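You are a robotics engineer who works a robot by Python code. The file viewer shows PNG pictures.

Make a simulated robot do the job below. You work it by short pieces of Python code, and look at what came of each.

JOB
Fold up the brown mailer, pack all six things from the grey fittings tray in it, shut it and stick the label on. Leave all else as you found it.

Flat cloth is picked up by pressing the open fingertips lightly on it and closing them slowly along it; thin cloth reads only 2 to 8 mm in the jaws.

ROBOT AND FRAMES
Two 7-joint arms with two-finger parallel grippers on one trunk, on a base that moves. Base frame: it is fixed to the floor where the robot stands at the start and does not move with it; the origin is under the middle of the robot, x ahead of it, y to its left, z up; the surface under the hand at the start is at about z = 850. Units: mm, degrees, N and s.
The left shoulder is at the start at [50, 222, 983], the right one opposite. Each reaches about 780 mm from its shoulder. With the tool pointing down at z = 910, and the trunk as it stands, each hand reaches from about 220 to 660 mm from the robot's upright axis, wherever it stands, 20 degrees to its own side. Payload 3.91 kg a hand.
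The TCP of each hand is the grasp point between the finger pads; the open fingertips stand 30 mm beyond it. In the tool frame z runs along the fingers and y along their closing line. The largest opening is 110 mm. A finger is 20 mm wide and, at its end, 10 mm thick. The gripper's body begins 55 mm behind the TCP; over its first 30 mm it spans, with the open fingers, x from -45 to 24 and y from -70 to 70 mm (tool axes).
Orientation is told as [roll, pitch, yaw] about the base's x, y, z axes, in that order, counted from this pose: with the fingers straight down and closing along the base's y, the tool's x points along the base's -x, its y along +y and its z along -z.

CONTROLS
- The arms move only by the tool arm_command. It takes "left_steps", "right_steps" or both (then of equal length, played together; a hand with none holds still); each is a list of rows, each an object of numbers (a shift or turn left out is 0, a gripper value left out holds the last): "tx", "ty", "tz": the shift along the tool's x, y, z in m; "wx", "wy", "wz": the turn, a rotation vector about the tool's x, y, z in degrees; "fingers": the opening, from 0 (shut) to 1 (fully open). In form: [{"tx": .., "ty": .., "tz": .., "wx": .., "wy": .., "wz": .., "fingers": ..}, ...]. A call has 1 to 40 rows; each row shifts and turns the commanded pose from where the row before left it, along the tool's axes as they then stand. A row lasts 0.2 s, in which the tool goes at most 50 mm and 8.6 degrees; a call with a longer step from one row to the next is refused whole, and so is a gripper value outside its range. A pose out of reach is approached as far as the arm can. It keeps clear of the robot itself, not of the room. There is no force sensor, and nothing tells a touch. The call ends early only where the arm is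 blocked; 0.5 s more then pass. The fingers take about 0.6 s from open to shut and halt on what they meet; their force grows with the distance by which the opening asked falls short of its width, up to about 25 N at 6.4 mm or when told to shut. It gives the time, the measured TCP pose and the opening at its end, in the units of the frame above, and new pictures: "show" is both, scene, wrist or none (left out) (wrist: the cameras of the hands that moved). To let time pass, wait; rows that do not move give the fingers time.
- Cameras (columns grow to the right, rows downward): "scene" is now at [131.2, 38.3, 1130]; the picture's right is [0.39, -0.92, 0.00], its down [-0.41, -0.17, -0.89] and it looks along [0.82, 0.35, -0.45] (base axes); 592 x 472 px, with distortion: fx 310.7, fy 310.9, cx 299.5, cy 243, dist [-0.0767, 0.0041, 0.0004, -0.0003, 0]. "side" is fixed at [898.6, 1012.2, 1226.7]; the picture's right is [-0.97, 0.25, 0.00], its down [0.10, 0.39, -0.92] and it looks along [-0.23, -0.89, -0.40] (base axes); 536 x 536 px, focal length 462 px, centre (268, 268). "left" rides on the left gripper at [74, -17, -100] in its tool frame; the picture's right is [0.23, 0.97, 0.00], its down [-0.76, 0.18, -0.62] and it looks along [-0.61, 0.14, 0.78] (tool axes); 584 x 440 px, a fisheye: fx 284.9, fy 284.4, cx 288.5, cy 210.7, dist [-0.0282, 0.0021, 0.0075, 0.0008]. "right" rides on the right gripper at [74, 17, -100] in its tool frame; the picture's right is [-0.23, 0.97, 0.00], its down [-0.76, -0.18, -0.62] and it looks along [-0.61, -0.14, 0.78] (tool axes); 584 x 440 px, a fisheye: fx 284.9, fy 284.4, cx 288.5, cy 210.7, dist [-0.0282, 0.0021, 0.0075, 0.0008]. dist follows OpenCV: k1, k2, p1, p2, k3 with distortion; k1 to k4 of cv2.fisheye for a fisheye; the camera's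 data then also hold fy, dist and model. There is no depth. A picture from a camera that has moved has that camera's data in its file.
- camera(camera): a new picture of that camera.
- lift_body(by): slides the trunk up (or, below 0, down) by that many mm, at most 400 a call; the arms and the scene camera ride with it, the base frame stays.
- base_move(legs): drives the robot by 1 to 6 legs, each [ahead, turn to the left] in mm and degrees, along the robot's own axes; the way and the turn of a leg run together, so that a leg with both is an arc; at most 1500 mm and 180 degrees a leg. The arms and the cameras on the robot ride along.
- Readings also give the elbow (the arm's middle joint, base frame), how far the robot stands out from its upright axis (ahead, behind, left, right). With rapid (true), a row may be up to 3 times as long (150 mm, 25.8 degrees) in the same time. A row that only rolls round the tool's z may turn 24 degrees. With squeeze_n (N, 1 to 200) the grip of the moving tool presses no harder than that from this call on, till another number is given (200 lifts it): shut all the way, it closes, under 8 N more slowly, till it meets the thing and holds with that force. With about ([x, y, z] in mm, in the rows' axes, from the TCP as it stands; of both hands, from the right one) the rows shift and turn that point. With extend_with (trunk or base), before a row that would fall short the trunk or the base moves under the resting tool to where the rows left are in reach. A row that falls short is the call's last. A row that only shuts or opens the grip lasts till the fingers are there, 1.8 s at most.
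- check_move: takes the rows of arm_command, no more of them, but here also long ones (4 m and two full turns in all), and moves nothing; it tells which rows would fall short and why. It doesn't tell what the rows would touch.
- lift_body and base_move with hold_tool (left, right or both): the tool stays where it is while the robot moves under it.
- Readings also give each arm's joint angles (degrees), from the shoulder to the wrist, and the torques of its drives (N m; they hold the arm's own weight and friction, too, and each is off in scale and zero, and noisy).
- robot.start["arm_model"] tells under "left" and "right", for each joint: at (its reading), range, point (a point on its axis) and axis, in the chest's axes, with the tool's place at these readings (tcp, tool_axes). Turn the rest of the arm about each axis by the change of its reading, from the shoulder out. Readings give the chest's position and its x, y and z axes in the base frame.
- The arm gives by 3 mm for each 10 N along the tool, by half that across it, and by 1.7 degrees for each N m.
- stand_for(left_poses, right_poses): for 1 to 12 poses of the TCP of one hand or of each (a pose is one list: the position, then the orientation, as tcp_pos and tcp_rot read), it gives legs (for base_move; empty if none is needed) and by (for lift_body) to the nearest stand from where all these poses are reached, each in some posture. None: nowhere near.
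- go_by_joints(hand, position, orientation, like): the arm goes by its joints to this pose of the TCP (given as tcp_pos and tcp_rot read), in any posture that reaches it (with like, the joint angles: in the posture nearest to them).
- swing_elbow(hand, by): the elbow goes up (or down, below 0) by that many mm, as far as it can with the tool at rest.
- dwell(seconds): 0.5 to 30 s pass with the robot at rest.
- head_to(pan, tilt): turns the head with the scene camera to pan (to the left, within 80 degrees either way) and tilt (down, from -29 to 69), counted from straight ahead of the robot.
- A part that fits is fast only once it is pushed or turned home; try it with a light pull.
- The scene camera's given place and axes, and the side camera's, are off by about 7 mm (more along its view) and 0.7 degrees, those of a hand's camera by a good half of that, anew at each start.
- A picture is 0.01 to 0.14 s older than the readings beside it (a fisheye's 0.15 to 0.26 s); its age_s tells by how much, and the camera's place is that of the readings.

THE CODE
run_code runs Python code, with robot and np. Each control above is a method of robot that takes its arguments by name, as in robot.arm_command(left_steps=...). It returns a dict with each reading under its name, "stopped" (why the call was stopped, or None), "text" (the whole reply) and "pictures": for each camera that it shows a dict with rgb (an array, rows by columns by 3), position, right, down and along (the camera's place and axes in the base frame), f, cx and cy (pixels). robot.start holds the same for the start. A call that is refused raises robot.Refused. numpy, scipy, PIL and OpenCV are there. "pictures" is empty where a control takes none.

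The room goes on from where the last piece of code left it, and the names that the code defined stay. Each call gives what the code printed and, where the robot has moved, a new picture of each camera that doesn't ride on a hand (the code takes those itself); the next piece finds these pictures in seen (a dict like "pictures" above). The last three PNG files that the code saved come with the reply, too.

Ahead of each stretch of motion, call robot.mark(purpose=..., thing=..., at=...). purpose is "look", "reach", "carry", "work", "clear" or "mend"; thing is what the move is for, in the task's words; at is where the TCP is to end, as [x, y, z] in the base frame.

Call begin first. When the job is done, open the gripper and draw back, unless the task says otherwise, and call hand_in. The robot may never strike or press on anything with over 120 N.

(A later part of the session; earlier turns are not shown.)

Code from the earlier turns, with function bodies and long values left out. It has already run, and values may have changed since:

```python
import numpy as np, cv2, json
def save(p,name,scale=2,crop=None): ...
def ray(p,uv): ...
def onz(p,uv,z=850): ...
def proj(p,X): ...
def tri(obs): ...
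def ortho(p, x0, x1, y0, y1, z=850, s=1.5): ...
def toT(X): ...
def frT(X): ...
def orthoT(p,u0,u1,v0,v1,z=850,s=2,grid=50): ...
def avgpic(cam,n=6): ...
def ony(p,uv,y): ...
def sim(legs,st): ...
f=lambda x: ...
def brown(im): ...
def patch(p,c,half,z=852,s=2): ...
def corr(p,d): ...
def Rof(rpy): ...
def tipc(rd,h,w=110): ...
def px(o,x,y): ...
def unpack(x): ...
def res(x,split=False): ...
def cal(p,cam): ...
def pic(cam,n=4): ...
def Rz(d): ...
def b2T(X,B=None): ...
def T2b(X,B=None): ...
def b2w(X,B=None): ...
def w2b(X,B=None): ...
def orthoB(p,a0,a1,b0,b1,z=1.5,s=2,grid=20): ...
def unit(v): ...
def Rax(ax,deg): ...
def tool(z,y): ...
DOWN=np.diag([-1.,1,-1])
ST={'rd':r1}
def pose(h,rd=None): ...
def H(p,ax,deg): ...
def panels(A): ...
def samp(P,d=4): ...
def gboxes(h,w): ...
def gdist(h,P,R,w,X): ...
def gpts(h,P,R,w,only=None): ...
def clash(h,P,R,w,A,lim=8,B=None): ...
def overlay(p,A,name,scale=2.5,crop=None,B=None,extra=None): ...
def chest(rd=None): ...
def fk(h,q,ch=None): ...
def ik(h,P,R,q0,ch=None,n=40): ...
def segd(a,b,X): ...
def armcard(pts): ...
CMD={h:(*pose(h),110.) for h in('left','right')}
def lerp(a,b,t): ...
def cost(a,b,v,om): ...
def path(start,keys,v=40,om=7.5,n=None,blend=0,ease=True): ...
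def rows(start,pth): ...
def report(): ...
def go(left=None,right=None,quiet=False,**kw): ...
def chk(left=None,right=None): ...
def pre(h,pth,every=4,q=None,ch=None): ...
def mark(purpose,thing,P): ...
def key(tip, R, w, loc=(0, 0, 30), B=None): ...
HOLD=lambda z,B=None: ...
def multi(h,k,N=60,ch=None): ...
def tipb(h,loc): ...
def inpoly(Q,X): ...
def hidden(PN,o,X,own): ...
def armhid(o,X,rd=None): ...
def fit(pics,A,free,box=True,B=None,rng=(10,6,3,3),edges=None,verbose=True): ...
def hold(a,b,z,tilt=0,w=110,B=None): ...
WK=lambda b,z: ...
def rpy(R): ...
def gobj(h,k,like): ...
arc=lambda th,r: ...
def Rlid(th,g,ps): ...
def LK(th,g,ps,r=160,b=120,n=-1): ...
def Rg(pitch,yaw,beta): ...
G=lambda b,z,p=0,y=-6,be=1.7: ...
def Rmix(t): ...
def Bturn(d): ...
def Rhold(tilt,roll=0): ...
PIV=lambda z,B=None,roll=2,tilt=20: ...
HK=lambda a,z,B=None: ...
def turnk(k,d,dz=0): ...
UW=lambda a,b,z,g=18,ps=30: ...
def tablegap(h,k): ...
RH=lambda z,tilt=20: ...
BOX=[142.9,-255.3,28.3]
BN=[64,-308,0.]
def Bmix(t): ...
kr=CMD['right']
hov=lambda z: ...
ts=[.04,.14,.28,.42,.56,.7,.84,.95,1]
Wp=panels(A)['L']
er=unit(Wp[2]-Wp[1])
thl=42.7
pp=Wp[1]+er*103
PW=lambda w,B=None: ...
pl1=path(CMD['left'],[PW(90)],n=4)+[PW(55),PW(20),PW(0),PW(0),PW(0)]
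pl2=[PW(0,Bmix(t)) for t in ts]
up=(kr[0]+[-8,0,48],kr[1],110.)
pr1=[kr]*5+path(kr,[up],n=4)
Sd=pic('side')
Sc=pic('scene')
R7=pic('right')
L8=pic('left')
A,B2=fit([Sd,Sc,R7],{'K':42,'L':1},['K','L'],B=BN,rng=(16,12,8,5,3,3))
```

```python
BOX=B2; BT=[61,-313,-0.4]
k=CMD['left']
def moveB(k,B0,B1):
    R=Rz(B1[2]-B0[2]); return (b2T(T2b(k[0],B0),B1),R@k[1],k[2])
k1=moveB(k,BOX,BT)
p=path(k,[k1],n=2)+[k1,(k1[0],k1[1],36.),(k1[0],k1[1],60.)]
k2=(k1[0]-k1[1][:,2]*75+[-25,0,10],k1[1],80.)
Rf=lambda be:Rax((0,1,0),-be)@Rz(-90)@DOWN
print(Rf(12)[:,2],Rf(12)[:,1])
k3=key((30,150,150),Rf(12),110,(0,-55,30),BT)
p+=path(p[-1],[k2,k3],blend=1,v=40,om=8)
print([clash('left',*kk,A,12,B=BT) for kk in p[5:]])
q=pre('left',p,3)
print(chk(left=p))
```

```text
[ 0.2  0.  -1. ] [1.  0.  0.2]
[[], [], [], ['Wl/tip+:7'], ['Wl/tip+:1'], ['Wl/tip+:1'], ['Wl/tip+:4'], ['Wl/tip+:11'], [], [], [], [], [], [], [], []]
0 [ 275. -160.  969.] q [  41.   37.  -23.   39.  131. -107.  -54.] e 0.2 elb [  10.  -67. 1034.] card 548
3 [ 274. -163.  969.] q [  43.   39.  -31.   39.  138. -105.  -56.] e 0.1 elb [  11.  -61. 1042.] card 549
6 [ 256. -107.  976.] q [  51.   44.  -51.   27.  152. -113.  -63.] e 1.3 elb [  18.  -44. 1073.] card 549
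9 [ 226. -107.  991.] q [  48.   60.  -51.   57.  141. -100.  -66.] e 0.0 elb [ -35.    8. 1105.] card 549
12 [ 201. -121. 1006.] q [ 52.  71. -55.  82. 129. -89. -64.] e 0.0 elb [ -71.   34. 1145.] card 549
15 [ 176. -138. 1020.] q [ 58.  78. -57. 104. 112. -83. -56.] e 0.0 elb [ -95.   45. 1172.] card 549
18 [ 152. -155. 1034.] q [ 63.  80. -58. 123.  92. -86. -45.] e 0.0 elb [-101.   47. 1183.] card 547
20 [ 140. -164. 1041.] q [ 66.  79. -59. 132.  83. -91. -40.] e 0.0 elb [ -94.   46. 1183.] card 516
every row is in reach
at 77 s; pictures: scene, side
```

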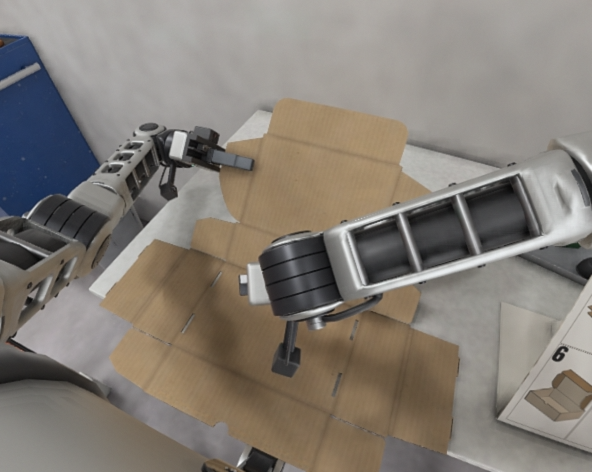

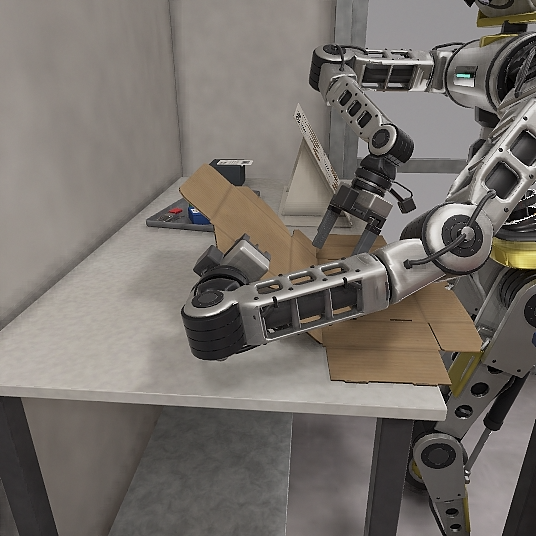

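```python
p=path(k,[k1],n=2)+[k1,(k1[0],k1[1],36.),(k1[0],k1[1],60.)]
k2=(k1[0]-k1[1][:,2]*80+[-15,0,5],k1[1],70.)
k3=key((5,135,120),Rf(10),110,(0,-55,30),BT)
km=lerp(k2,k3,0.5); km=(km[0]+[-15,45,0],km[1],km[2])
p+=path(p[-1],[k2,km,k3],blend=1,v=40,om=8)
print([clash('left',*kk,A,15,B=BT) for kk in p[5:]])
t=chk(left=p); print(t)
if 'every' in t and not any(clash('left',*kk,A,7,B=BT) for kk in p[5:]):
    go(left=p[:2],quiet=True)
    mark('clear','brown mailer',k3[0])
    go(left=p[2:])
    mark('reach','brown mailer (front wall)',k3[0]+[-125,0,0])
    rd=robot.base_move(legs=[[-125,0]],hold_tool='right'); ST['rd']=rd
    print(rd['text'])
```

```text
[[], [], [], [], [], [], [], [], [], [], [], [], [], [], [], []]
left hand would fall short: row 7 (row 7: joint 5, 6 at its end (1 is at the shoulder); short by 6.0 mm and 0.0 degrees; another posture of the arm reaches the last pose; with extend_with the robot looks for a place from which the rows are in reach)
at 77 s; pictures: scene, side
```

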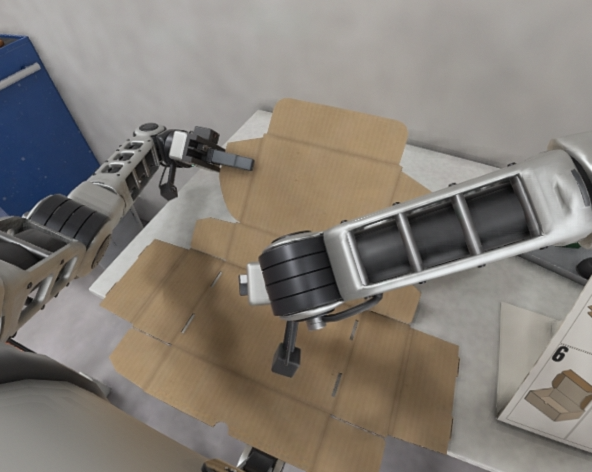

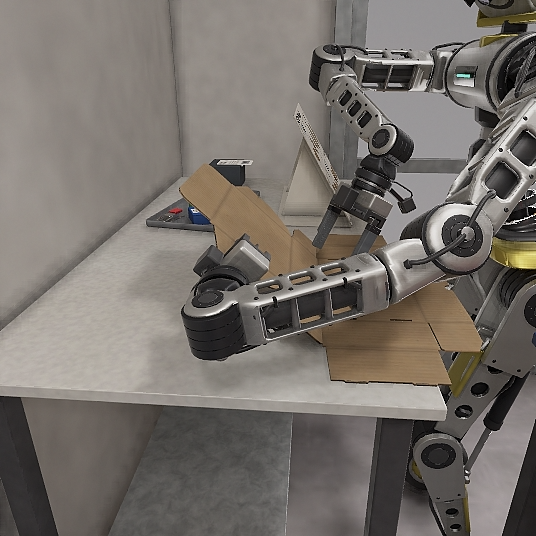

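```python
p=path(k,[k1],n=2)+[k1,(k1[0],k1[1],36.),(k1[0],k1[1],60.)]
k2=(k1[0]-k1[1][:,2]*80+[-18,0,5],Rz(12)@k1[1],70.)
km=lerp(k2,k3,0.5); km=(km[0]+[-15,45,0],km[1],km[2])
p+=path(p[-1],[k2,km,k3],blend=1,v=40,om=8)
print([clash('left',*kk,A,15,B=BT) for kk in p[5:]])
t=chk(left=p); print(t)
if 'every' in t and not any(clash('left',*kk,A,7,B=BT) for kk in p[5:]):
    go(left=p[:2],quiet=True)
    mark('clear','brown mailer',k3[0])
    go(left=p[2:])
    mark('reach','brown mailer (front wall)',k3[0]+[-125,0,0])
    rd=robot.base_move(legs=[[-125,0]],hold_tool='right'); ST['rd']=rd
    print(rd['text'])
```

```text
[[], [], [], [], [], [], [], [], [], [], [], [], [], [], [], []]
every row is in reach
left P [ 118.2 -179.6 1008.6] err [ 2.3 -1.3 -0.5] [-0.  -0.1 -0. ] w 108.4 q [  26.   68.  -21.  137.   73. -103.  -39.] elb [ -95.   30. 1103.] card 500 tq [6.86, 8.62, 4.32, 0.81, -0.3, 0.02, -0.06]
right P [ 117.5 -335.1  925.7] err [1.3 1.8 0.6] [-0.   0.1 -0.1] w 110.0 q [  94.   -9. -114.  108. -125.   68.  -78.] elb [ 136. -620. 1214.] card 124 tq [10.17, 1.43, 5.9, 0.16, -0.36, -0.09, 0.12]
t 83.6 chest [-206.5 -467.1 1202.8] stopped None
clock: 86.6
left_tcp_pos: [513.9, 466.5, 1008.3]
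left_tcp_rot: [10.1, -0.1, -109.9]
left_grip_width: 108.4
left_joint angles: [26.4, 67.8, -21.1, 136.8, 72.9, -102.6, -39.3]
left_joint torques: [6.49, 8.86, 4.5, 0.96, -0.17, 0.05, -0.02]
left_elbow: [383.9, 734.5, 1103.9]
right_tcp_pos: [580.4, 277.1, 926.4]
right_tcp_rot: [0.1, -28.8, 8.6]
right_grip_width: 110.0
right_joint angles: [92.8, -4.8, -114.4, 86.0, -116.2, 55.4, -102.4]
right_joint torques: [12.75, 0.52, 6.22, -0.75, -0.22, -0.29, 0.07]
right_elbow: [384.4, 23.0, 1210.1]
trunk travel left (down, up): [-445.0, 38.0]
robot x, y, heading: [115.1, 304.0, -18.5]
stands out: [500.0, 293.0, 567.0, 293.0]
chest position: [114.0, 303.1, 1202.9]
chest axes: [[0.9481, -0.3181, -0.0001], [0.3181, 0.9481, 0.0001], [0.0, -0.0001, 1.0]]
head pan, tilt: [22.0, 52.0]
at 87 s; pictures: scene, side
```

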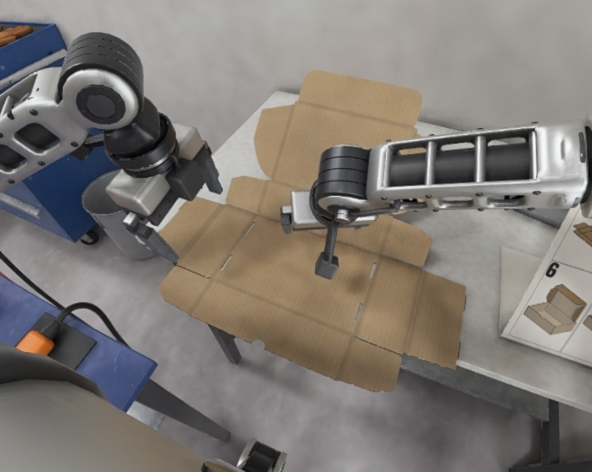

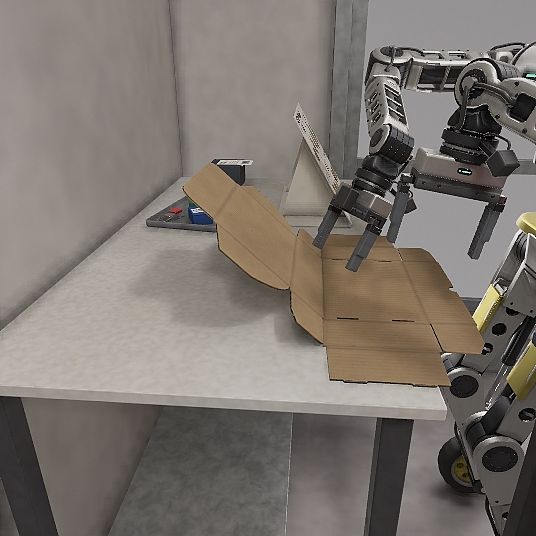

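```python
def resync(h,err=(0,0,0)):
    P,R=pose(h); CMD[h]=(P-np.array(err,float),R,CMD[h][2])
resync('left',(2.3,-1.3,-0.5)); resync('right',(1.3,1.8,0.6))
Sd=pic('side');Sc=pic('scene');R7=pic('right');L8=pic('left')
A,BOX=fit([Sd,Sc,R7,L8],{'K':42,'L':1},['K','L','F'],B=BT,rng=(8,5,3,3))
def FK(a,z,be,w,up=0,b=98): return key((a,b,z),Rf(be),w,(0,-w/2,30-up))
def Farc(th,r,be,w,up=0,off=0):
    t=np.radians(th); return FK(-82.3-r*np.cos(t)-off*np.sin(t),1+r*np.sin(t)-off*np.cos(t),be,w,up)
RH=lambda z:key((22,-48,z),Rhold(6),110,(10,0,30))
pr=path(CMD['right'],[RH(25),RH(7)],blend=1,v=30)+[RH(0),RH(-5)]
pl=path(CMD['left'],[FK(-166,35,12,110),FK(-164,-8,12,110)],blend=1,v=35)+[FK(-161,-12,12,110)]
f1=[Farc(0,72,12,110,13),Farc(0,68.5,12,110,13),Farc(5,67.5,12,110,13),Farc(13,67.5,11,110,13),Farc(24,68,10,100,13),Farc(37,69,8,90,14),Farc(52,70,5,80,16),Farc(68,70,2,70,19),Farc(90,50,0,60,0,1.3),Farc(110,50,0,50,0,1.3),Farc(130,50,0,50,0,1.3),Farc(150,50,0,50,0,1.3)]
f2=[Farc(170,50,0,50,0,1.3)]
pre('left',pl+f1+f2,3);pre('right',pr)
for th,k in zip((0,0,5,13,24,37,52,68,90,110,130,150,170),f1+f2): print(th,clash('left',*k,{**A,'F':th},8),clash('right',*RH(3),{**A,'F':th},12),round(min(gdist('right',*RH(3),gpts('left',*k)).values())))
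print(chk(left=pl+f1+f2,right=pr))
```

```text
fit box [  61.4 -313.4   -0.3] {'K': np.float64(41.9), 'L': np.float64(1.4), 'F': np.float64(1.4)} n [290, 246, 60, 91] med 0.46
0 [ -18. -185.  997.] q [ 24.  70. -23. 139.  71. -99. -37.] e 0.2 elb [-228.   32. 1110.] card 539
2 [ -43. -204.  950.] q [ 14.  69. -27. 142.  59. -93. -33.] e 13.4 elb [-245.   30. 1096.] card 522
3 [ -53. -212.  925.] q [  9.  68. -30. 142.  51. -91. -31.] e 16.4 elb [-253.   27. 1085.] card 513
4 [ -55. -215.  897.] q [  6.  66. -33. 142.  45. -88. -32.] e 2.0 elb [-260.   22. 1073.] card 505
6 [ -52. -215.  879.] q [  5.  64. -35. 139.  42. -86. -33.] e 0.1 elb [-262.   18. 1065.] card 499
9 [ -37. -215.  885.] q [  9.  63. -36. 138.  44. -87. -34.] e 0.1 elb [-251.   15. 1062.] card 495
12 [ -33. -215.  915.] q [ 19.  64. -38. 138.  55. -93. -33.] e 0.1 elb [-228.   18. 1074.] card 496
15 [   8. -215.  931.] q [ 40.  60. -50. 125.  68. -98. -36.] e 0.1 elb [-174.    6. 1087.] card 475
18 [  47. -215.  907.] q [ 46.  56. -57. 115.  66. -94. -40.] e 0.0 elb [-152.   -7. 1084.] card 459
19 [  54. -215.  891.] q [ 45.  54. -58. 112.  65. -92. -42.] e 0.0 elb [-150.  -11. 1078.] card 456
0 [ 113. -341.  924.] q [  92.   -4. -113.   86. -115.   57. -102.] e 0.0 elb [  17. -645. 1206.] card 206
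4 [  95. -357.  908.] q [  87.   -6. -107.   77. -100.   71.  -97.] e 0.0 elb [  14. -635. 1179.] card 197
8 [  90. -362.  876.] q [  81.   -7. -106.   72. -101.   72.  -96.] e 0.0 elb [  10. -631. 1149.] card 187
0 ['F/tip-:-1'] ['B/tip-:2'] 49
0 ['F/tip-:-4'] ['B/tip-:2'] 47
5 ['F/tip-:-5'] ['B/tip-:2'] 45
13 ['F/tip-:-5'] ['B/tip-:2'] 42
24 ['F/tip-:-4'] ['B/tip-:2'] 41
37 ['F/tip-:-3'] ['B/tip-:2'] 37
52 ['F/tip-:-1'] ['B/tip-:2'] 30
68 ['F/tip-:-1'] ['B/tip-:2'] 28
90 ['F/tip-:1'] ['B/tip-:2'] 28
110 ['F/tip-:2'] ['B/tip-:2'] 28
130 ['F/tip-:2'] ['B/tip-:2'] 28
150 ['F/tip-:2'] ['B/tip-:2'] 28
170 ['F/tip-:1'] ['B/tip-:2'] 28
every row is in reach
at 87 s; pictures: scene, side
```

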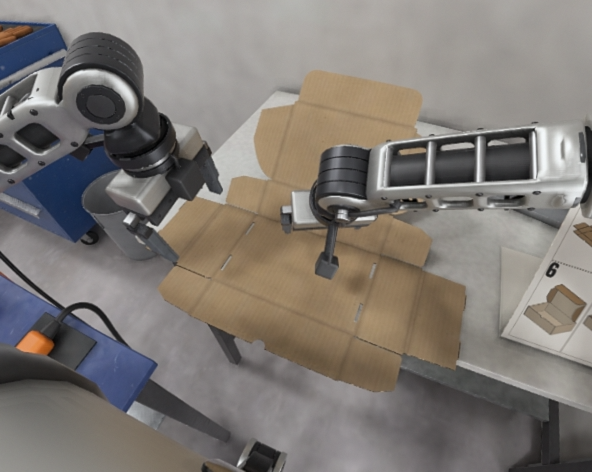

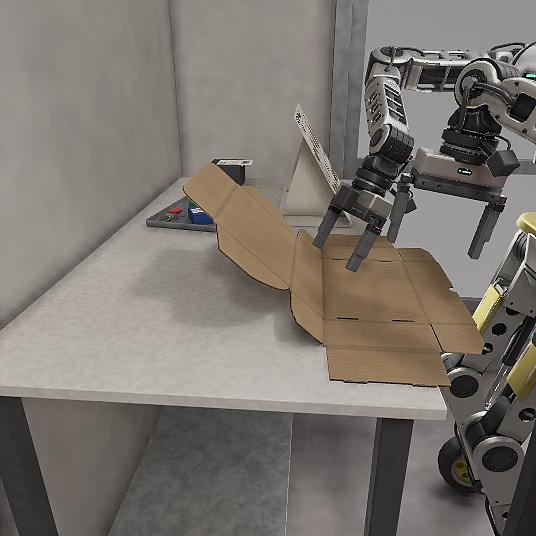

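```python
pl=path(CMD['left'],[FK(-163,35,5,110),FK(-163,-5,10,110)],blend=1,v=35)+[FK(-160,-12,12,110)]
mark('reach','brown mailer (front wall)',pl[-1][0])
go(left=pl,right=pr)
print(tipb('left',(0,-55,17)),tipb('left',(0,55,30)))
L8=pic('left'); overlay(L8,A,'l.png',2)
```

```text
left P [ -47.1 -215.1  877.7] err [ 3.4 -0.2 -1.1] [ 0.   0.1 -0.2] w 108.4 q [  7.  64. -36. 138.  43. -85. -34.] elb [-257.   18. 1069.] card 497 tq [5.24, 8.47, 3.46, 2.7, -0.25, 0.12, -0.07]
right P [  92.3 -358.1  883.3] err [2.4 3.4 7.4] [ 0.1 -0.  -0. ] w 109.5 q [  85.   -9. -110.   71.  -95.   69.  -96.] elb [  11. -622. 1172.] card 198 tq [8.16, 0.75, 1.74, -0.23, -0.07, -0.38, 0.08]
t 89.1 chest [-332.2 -469.7 1202.5] stopped None
[-159.3   98.    -0.3] [-49.   97.6   9.7]
at 89 s; pictures: scene, side, l.png
```

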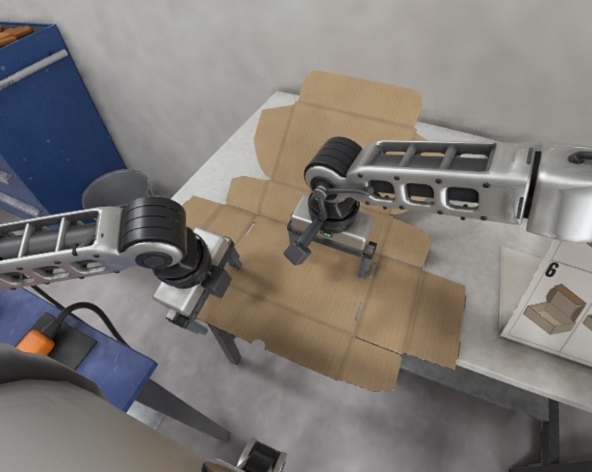

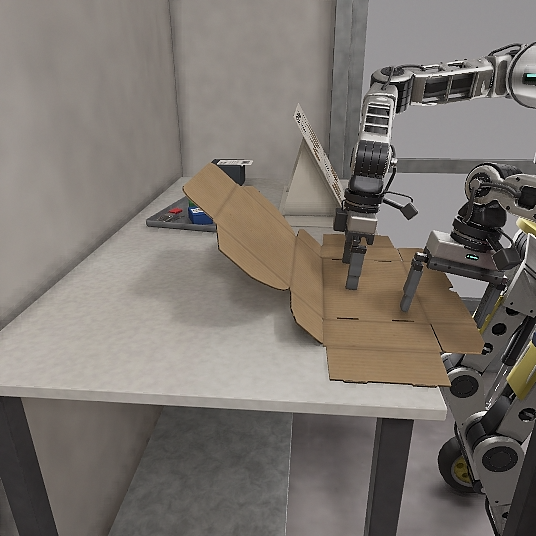

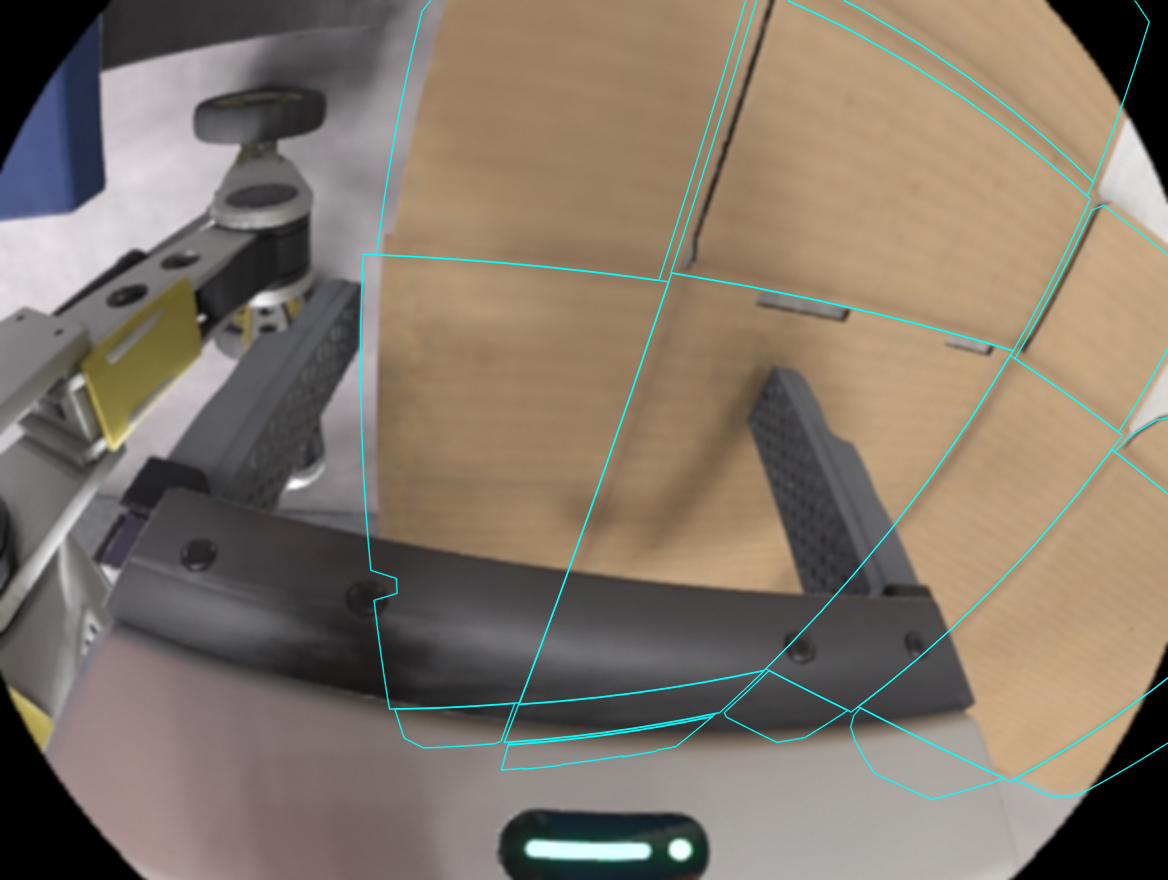

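```python
mark('work','brown mailer (front wall)',f1[-1][0])
p=f1[:4]+path(f1[3],f1[4:],v=16,ease=False)
go(left=p)
Sd=pic('side');Sc=pic('scene');R7=pic('right');L8=pic('left')
A,B2=fit([Sd,Sc,R7,L8],{**A,'F':150},['F'],rng=(12,8,5,3,3))
overlay(Sd,A,'s.png',4,crop=(150,150,536,420),B=B2);overlay(L8,A,'l.png',2,B=B2)
```

```text
left P [  50.4 -218.4  910.2] err [ 3.1 -3.1  3.1] [ 0.2  0.3 -0.1] w 50.5 q [  37.   50.  -44.  113.   61. -102.  -44.] elb [-155.  -24. 1051.] card 456 tq [7.9, 6.11, 4.04, 1.66, -0.73, 0.55, -0.04]
right P [  95.  -360.   884.1] err [5.1 1.5 8.2] [-0.  -0.7 -0.4] w 109.5 q [  85.   -9. -110.   70.  -95.   69.  -96.] elb [   9. -622. 1170.] card 199 tq [5.94, -1.35, 2.06, 2.04, 1.16, -0.15, -0.11]
t 92.0 chest [-332.6 -470.1 1205.6] stopped None
fit box [  76.9 -315.3   -4. ] {'F': np.float64(130.5)} n [171, 139, 62, 3] med 0.52
at 92 s; pictures: scene, side, s.png, l.png
```

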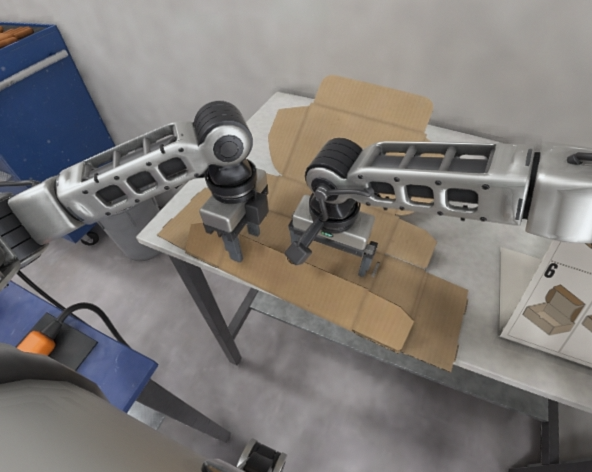

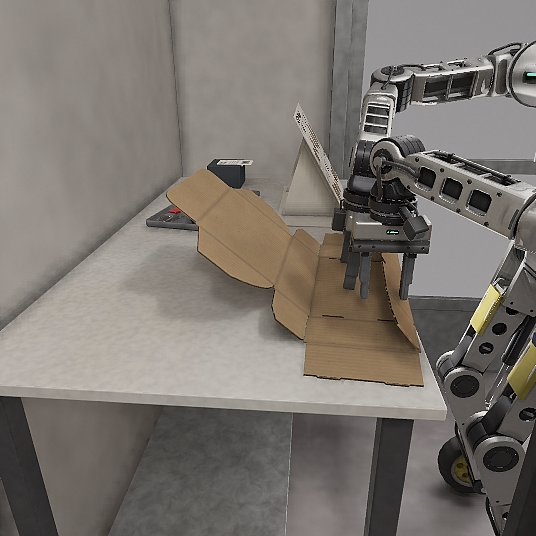

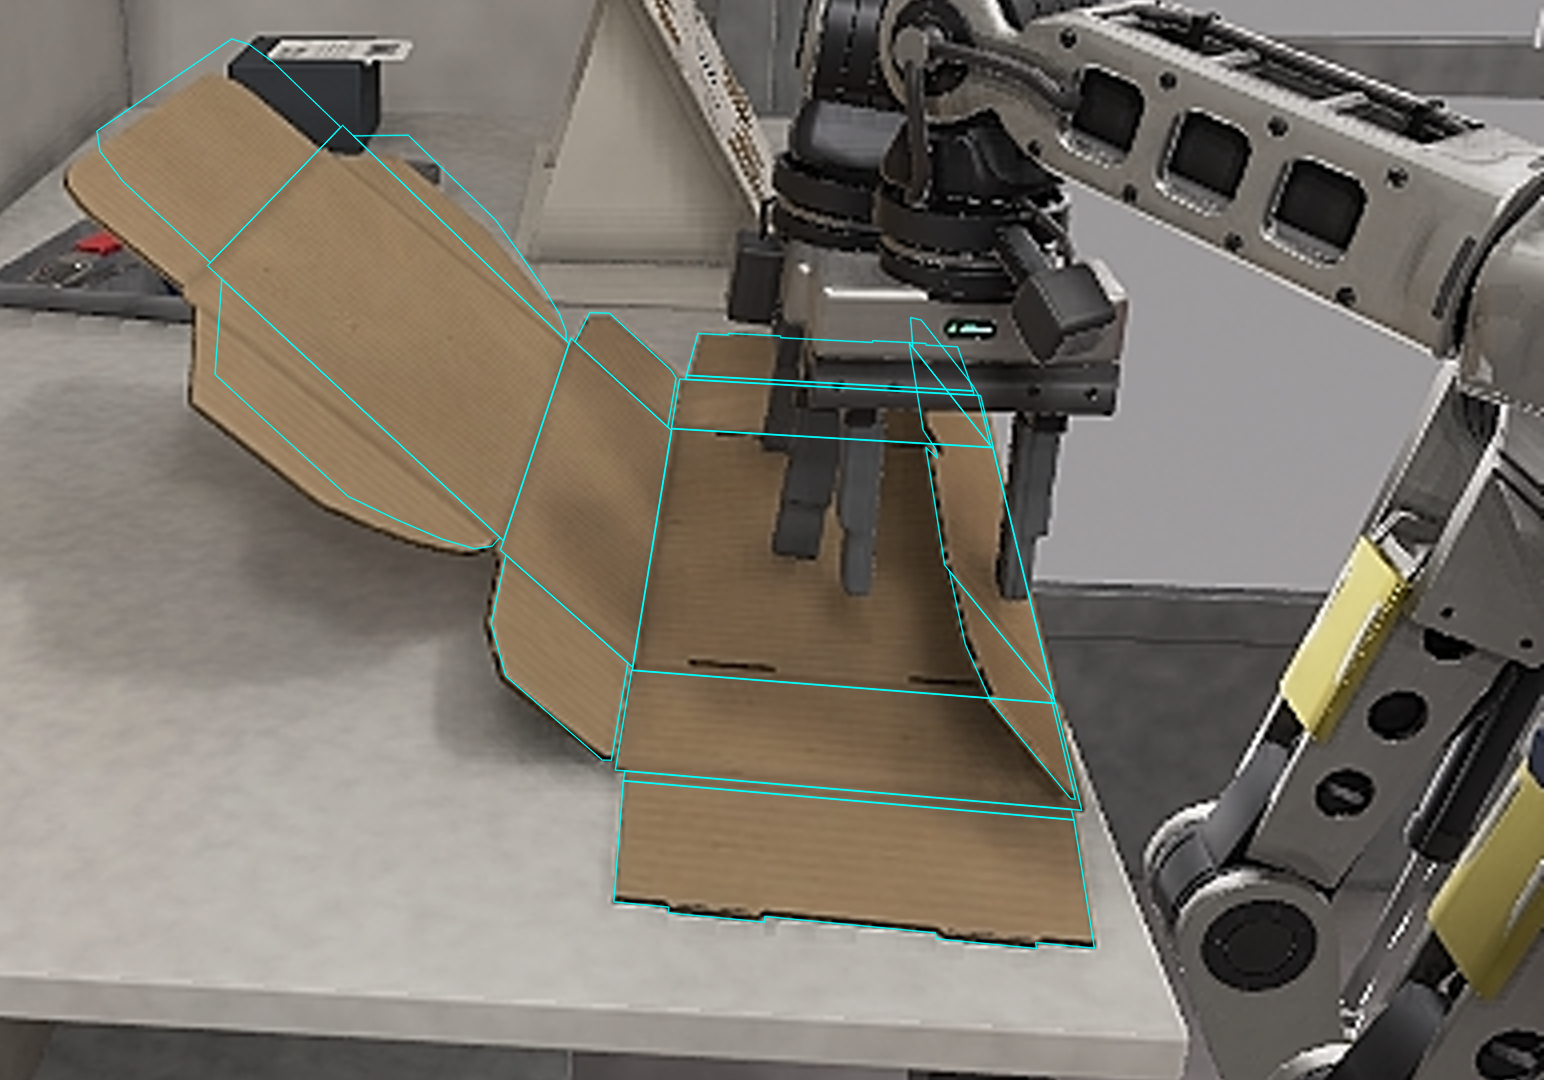

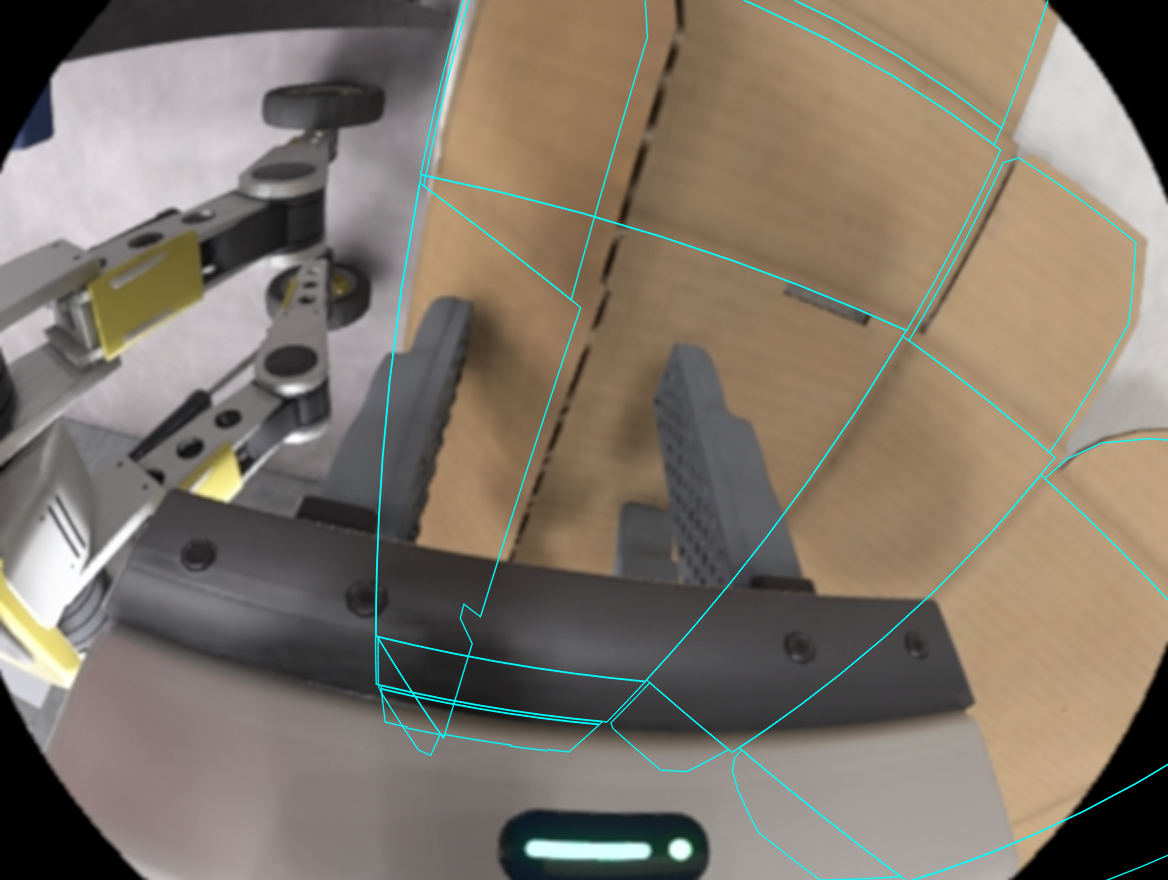

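```python
for nm,pp_ in(('side',Sd),('scene',Sc),('right',R7)):
    print(nm,end=' '); fit([pp_],{**A,'K':38},['F','K'],B=B2,rng=(6,4,3,3))
A,BOX=fit([Sd,Sc,R7],{**A,'K':38},['F','K','L'],B=B2,rng=(6,4,3,3))
print(tipb('left',(0,-25,30)))
p=[Farc(140,44,0,50,0,1.3),Farc(152,47,0,50,0,1.3),Farc(162,49,0,50,0,1.3),Farc(169,50,0,50,0,1.3)]
kr=CMD['right']
go(left=p)
print(tipb('left',(0,-25,30)))
Sd=pic('side');L8=pic('left')
overlay(Sd,{**A,'F':168},'s.png',6,crop=(280,230,460,400));overlay(L8,{**A,'F':168},'l.png',2)
```

```text
side fit box [  75.9 -315.1   -4.3] {'F': np.float64(129.5), 'K': np.float64(37.8)} n [259] med 0.47
scene fit box [  76.  -315.2   -4.2] {'F': np.float64(131.1), 'K': np.float64(37.8)} n [189] med 0.24
right fit box [  77.7 -316.8   -4.1] {'F': np.float64(129.3), 'K': np.float64(47.3)} n [62] med 0.24
fit box [  76.9 -315.4   -4.1] {'F': np.float64(130.7), 'K': np.float64(38.6), 'L': np.float64(0.1)} n [259, 187, 62] med 0.47
[-58.4  93.3  30.3]
left P [  73.2 -219.1  902.3] err [-2.2 -2.1 10.5] [ 0.3  2.2 -0.5] w 53.7 q [  40.   46.  -46.  105.   61. -102.  -52.] elb [-138.  -40. 1045.] card 447 tq [7.01, 2.31, 2.75, -1.07, -3.56, 2.68, 0.14]
right P [  94.8 -359.8  883.5] err [4.9 1.8 7.6] [-0.  -1.  -0.3] w 109.5 q [  85.   -9. -111.   70.  -96.   69.  -96.] elb [   9. -622. 1170.] card 200 tq [6.52, -1.19, 2.43, 2.58, 1.53, -0.02, 0.01]
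t 93.4 chest [-334.2 -470.8 1205.8] stopped None
[-36.6  96.   23.3]
at 95 s; pictures: scene, side, s.png, l.png
```

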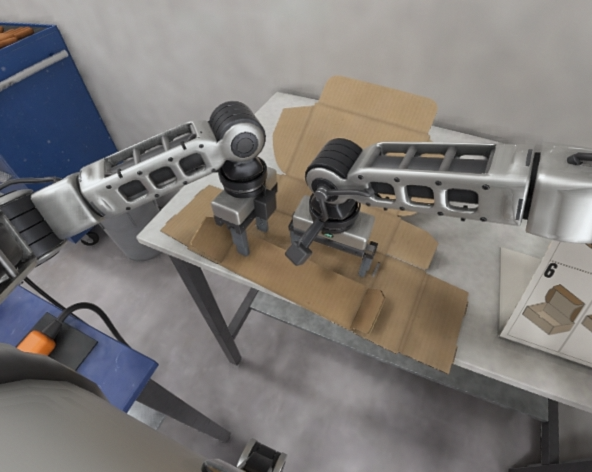

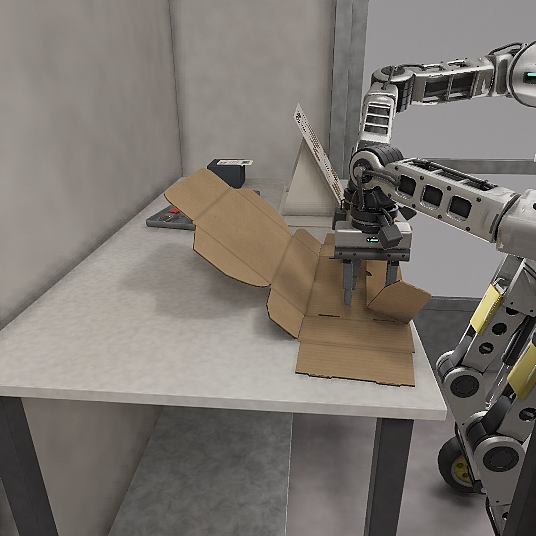

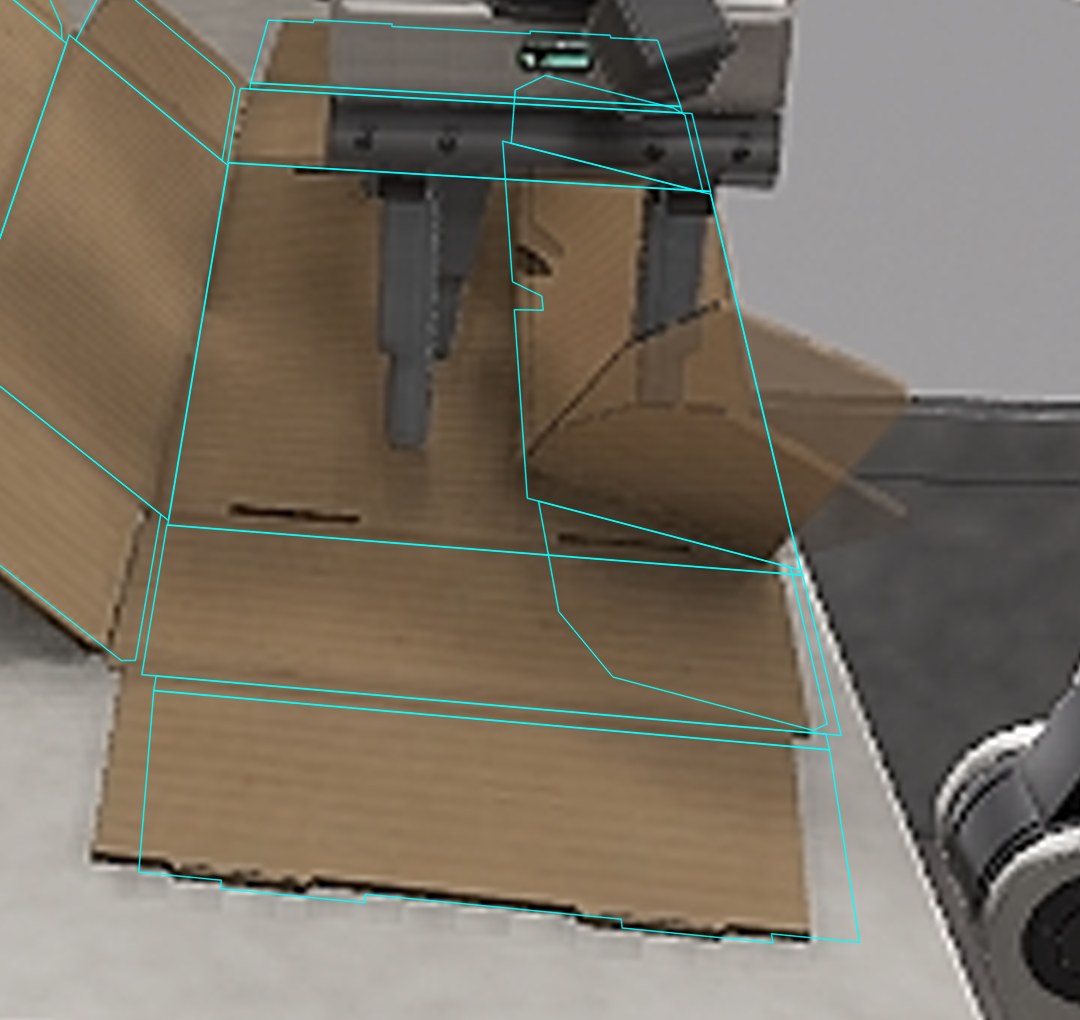

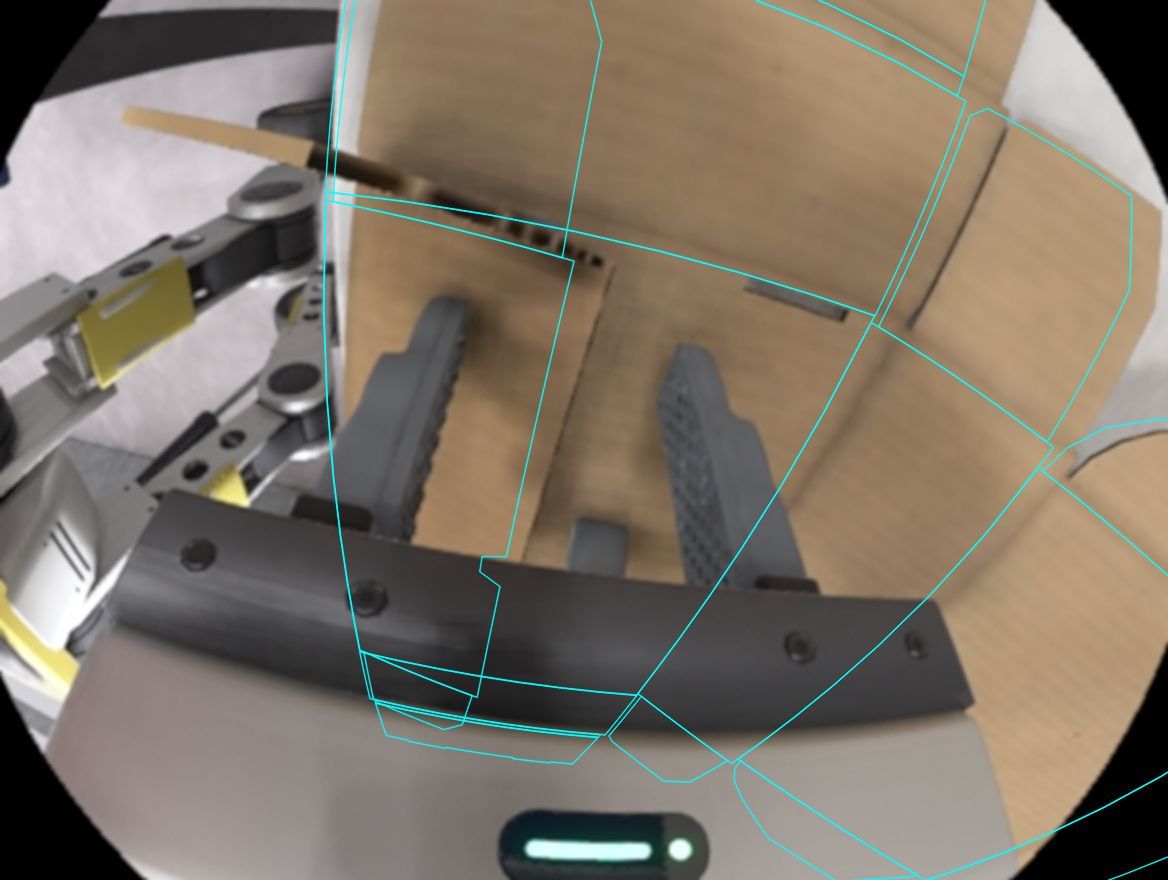

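```python
mark('clear','brown mailer (front wall)',Farc(60,80,0,50)[0])
p=[FK(-40,26,0,50),FK(-52,42,0,50),FK(-68,55,0,50),FK(-88,68,0,50),FK(-105,85,0,50)]
go(left=p)
Sd=pic('side',1);Sc=pic('scene',1);R7=pic('right',1);L8=pic('left',1)
overlay(Sd,None,'s.png',6,crop=(260,200,480,400));overlay(L8,None,'l.png',2);overlay(R7,None,'r.png',2)
```

```text
left P [   5.8 -213.8  965.6] err [ 1.8 -1.9  0.6] [ 0.1 -0.3 -0.2] w 50.3 q [  42.   60.  -45.  127.   73. -104.  -39.] elb [-167.    6. 1095.] card 483 tq [7.77, 6.87, 4.96, 1.65, 0.09, -0.05, -0.03]
right P [  95.1 -359.7  883.4] err [5.1 1.9 7.5] [-0.  -0.5 -0.2] w 109.5 q [  85.   -9. -110.   71.  -95.   69.  -96.] elb [  10. -623. 1171.] card 198 tq [7.05, -1.08, 2.5, 1.68, 0.91, -0.42, -0.01]
t 96.2 chest [-333.1 -471.2 1203.3] stopped None
at 96 s; pictures: scene, side, s.png, l.png, r.png
```

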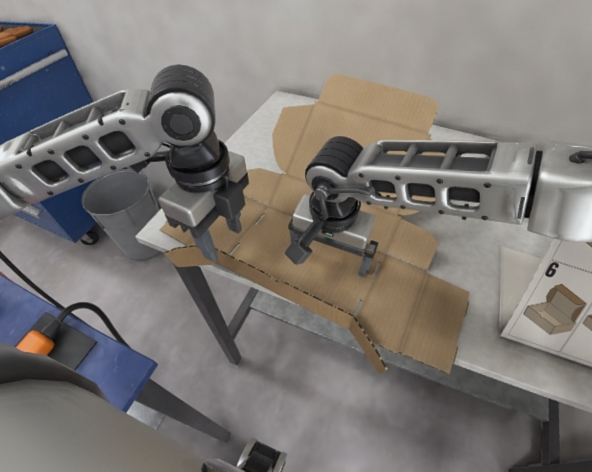

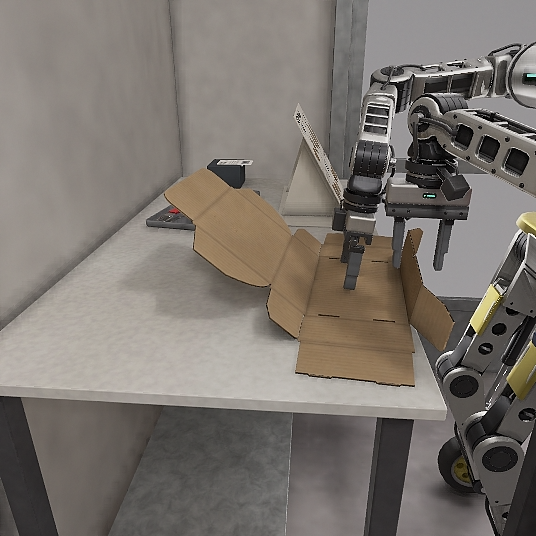

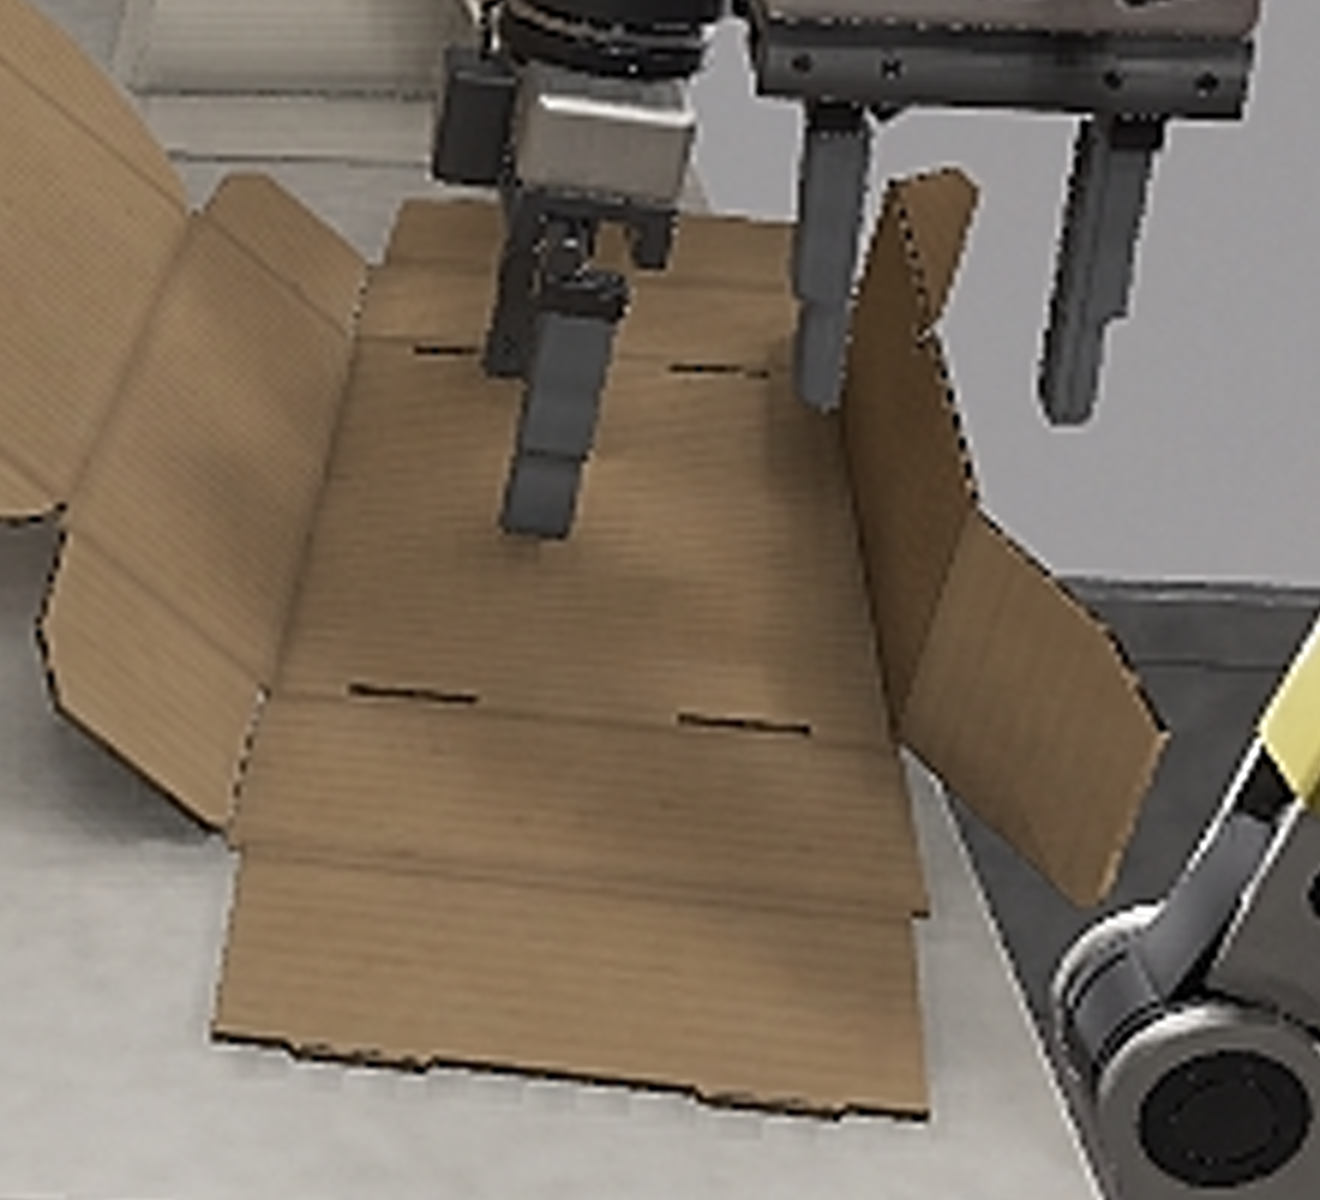

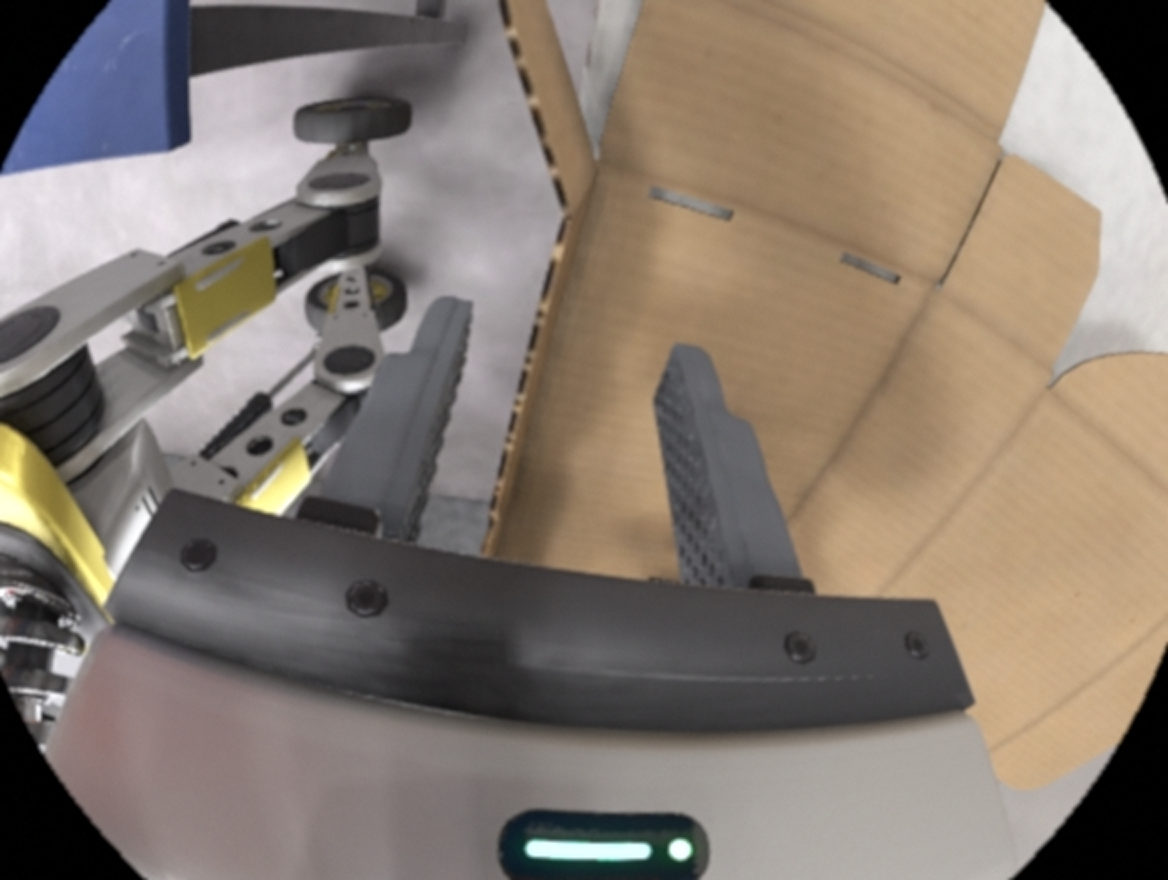

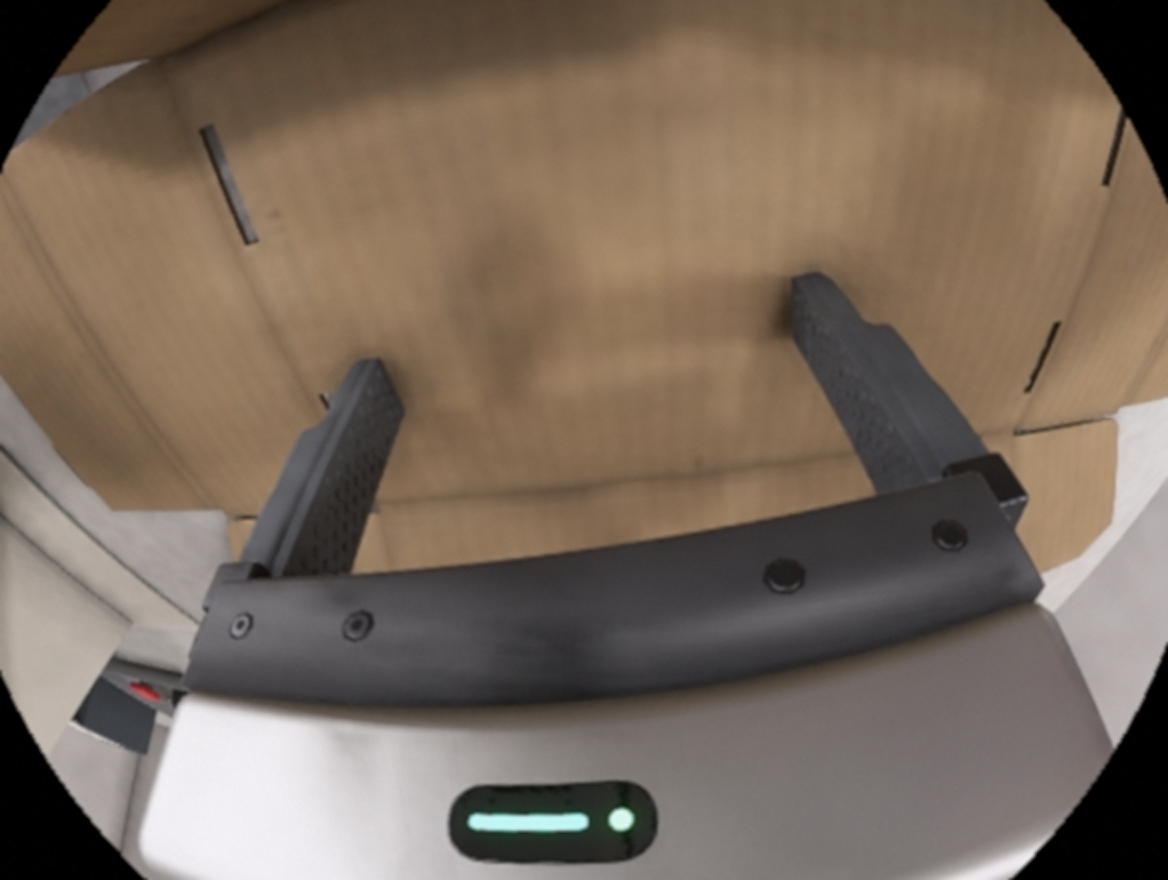

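```python
Sd=pic('side');Sc=pic('scene');R7=pic('right');L8=pic('left')
A,BOX=fit([Sd,Sc,R7],{'K':38,'L':0,'F':78,'Fl':-25,'Fr':-25},['F','K','Fl','Fr'],B=[81,-316,-5.5],rng=(12,8,5,3,3))
overlay(Sd,A,'s.png',4,crop=(150,150,536,420));overlay(L8,A,'l.png',2);overlay(Sc,A,'c.png',3,crop=(100,50,520,400))
print(fit([L8],A,['F'],rng=(12,8,5,3,3))[1])
```

```text
fit box [  79.6 -315.5   -5.8] {'F': np.float64(82.0), 'K': np.float64(38.5), 'Fl': np.float64(-33.3), 'Fr': np.float64(-31.7)} n [284, 208, 34] med 0.32
fit box [  85.1 -312.3   -5.9] {'F': np.float64(78.7)} n [61] med 0.28
[np.float64(85.12542640258775), np.float64(-312.34291275818345), np.float64(-5.894545480976362)]
at 96 s; pictures: s.png, l.png, c.png
```

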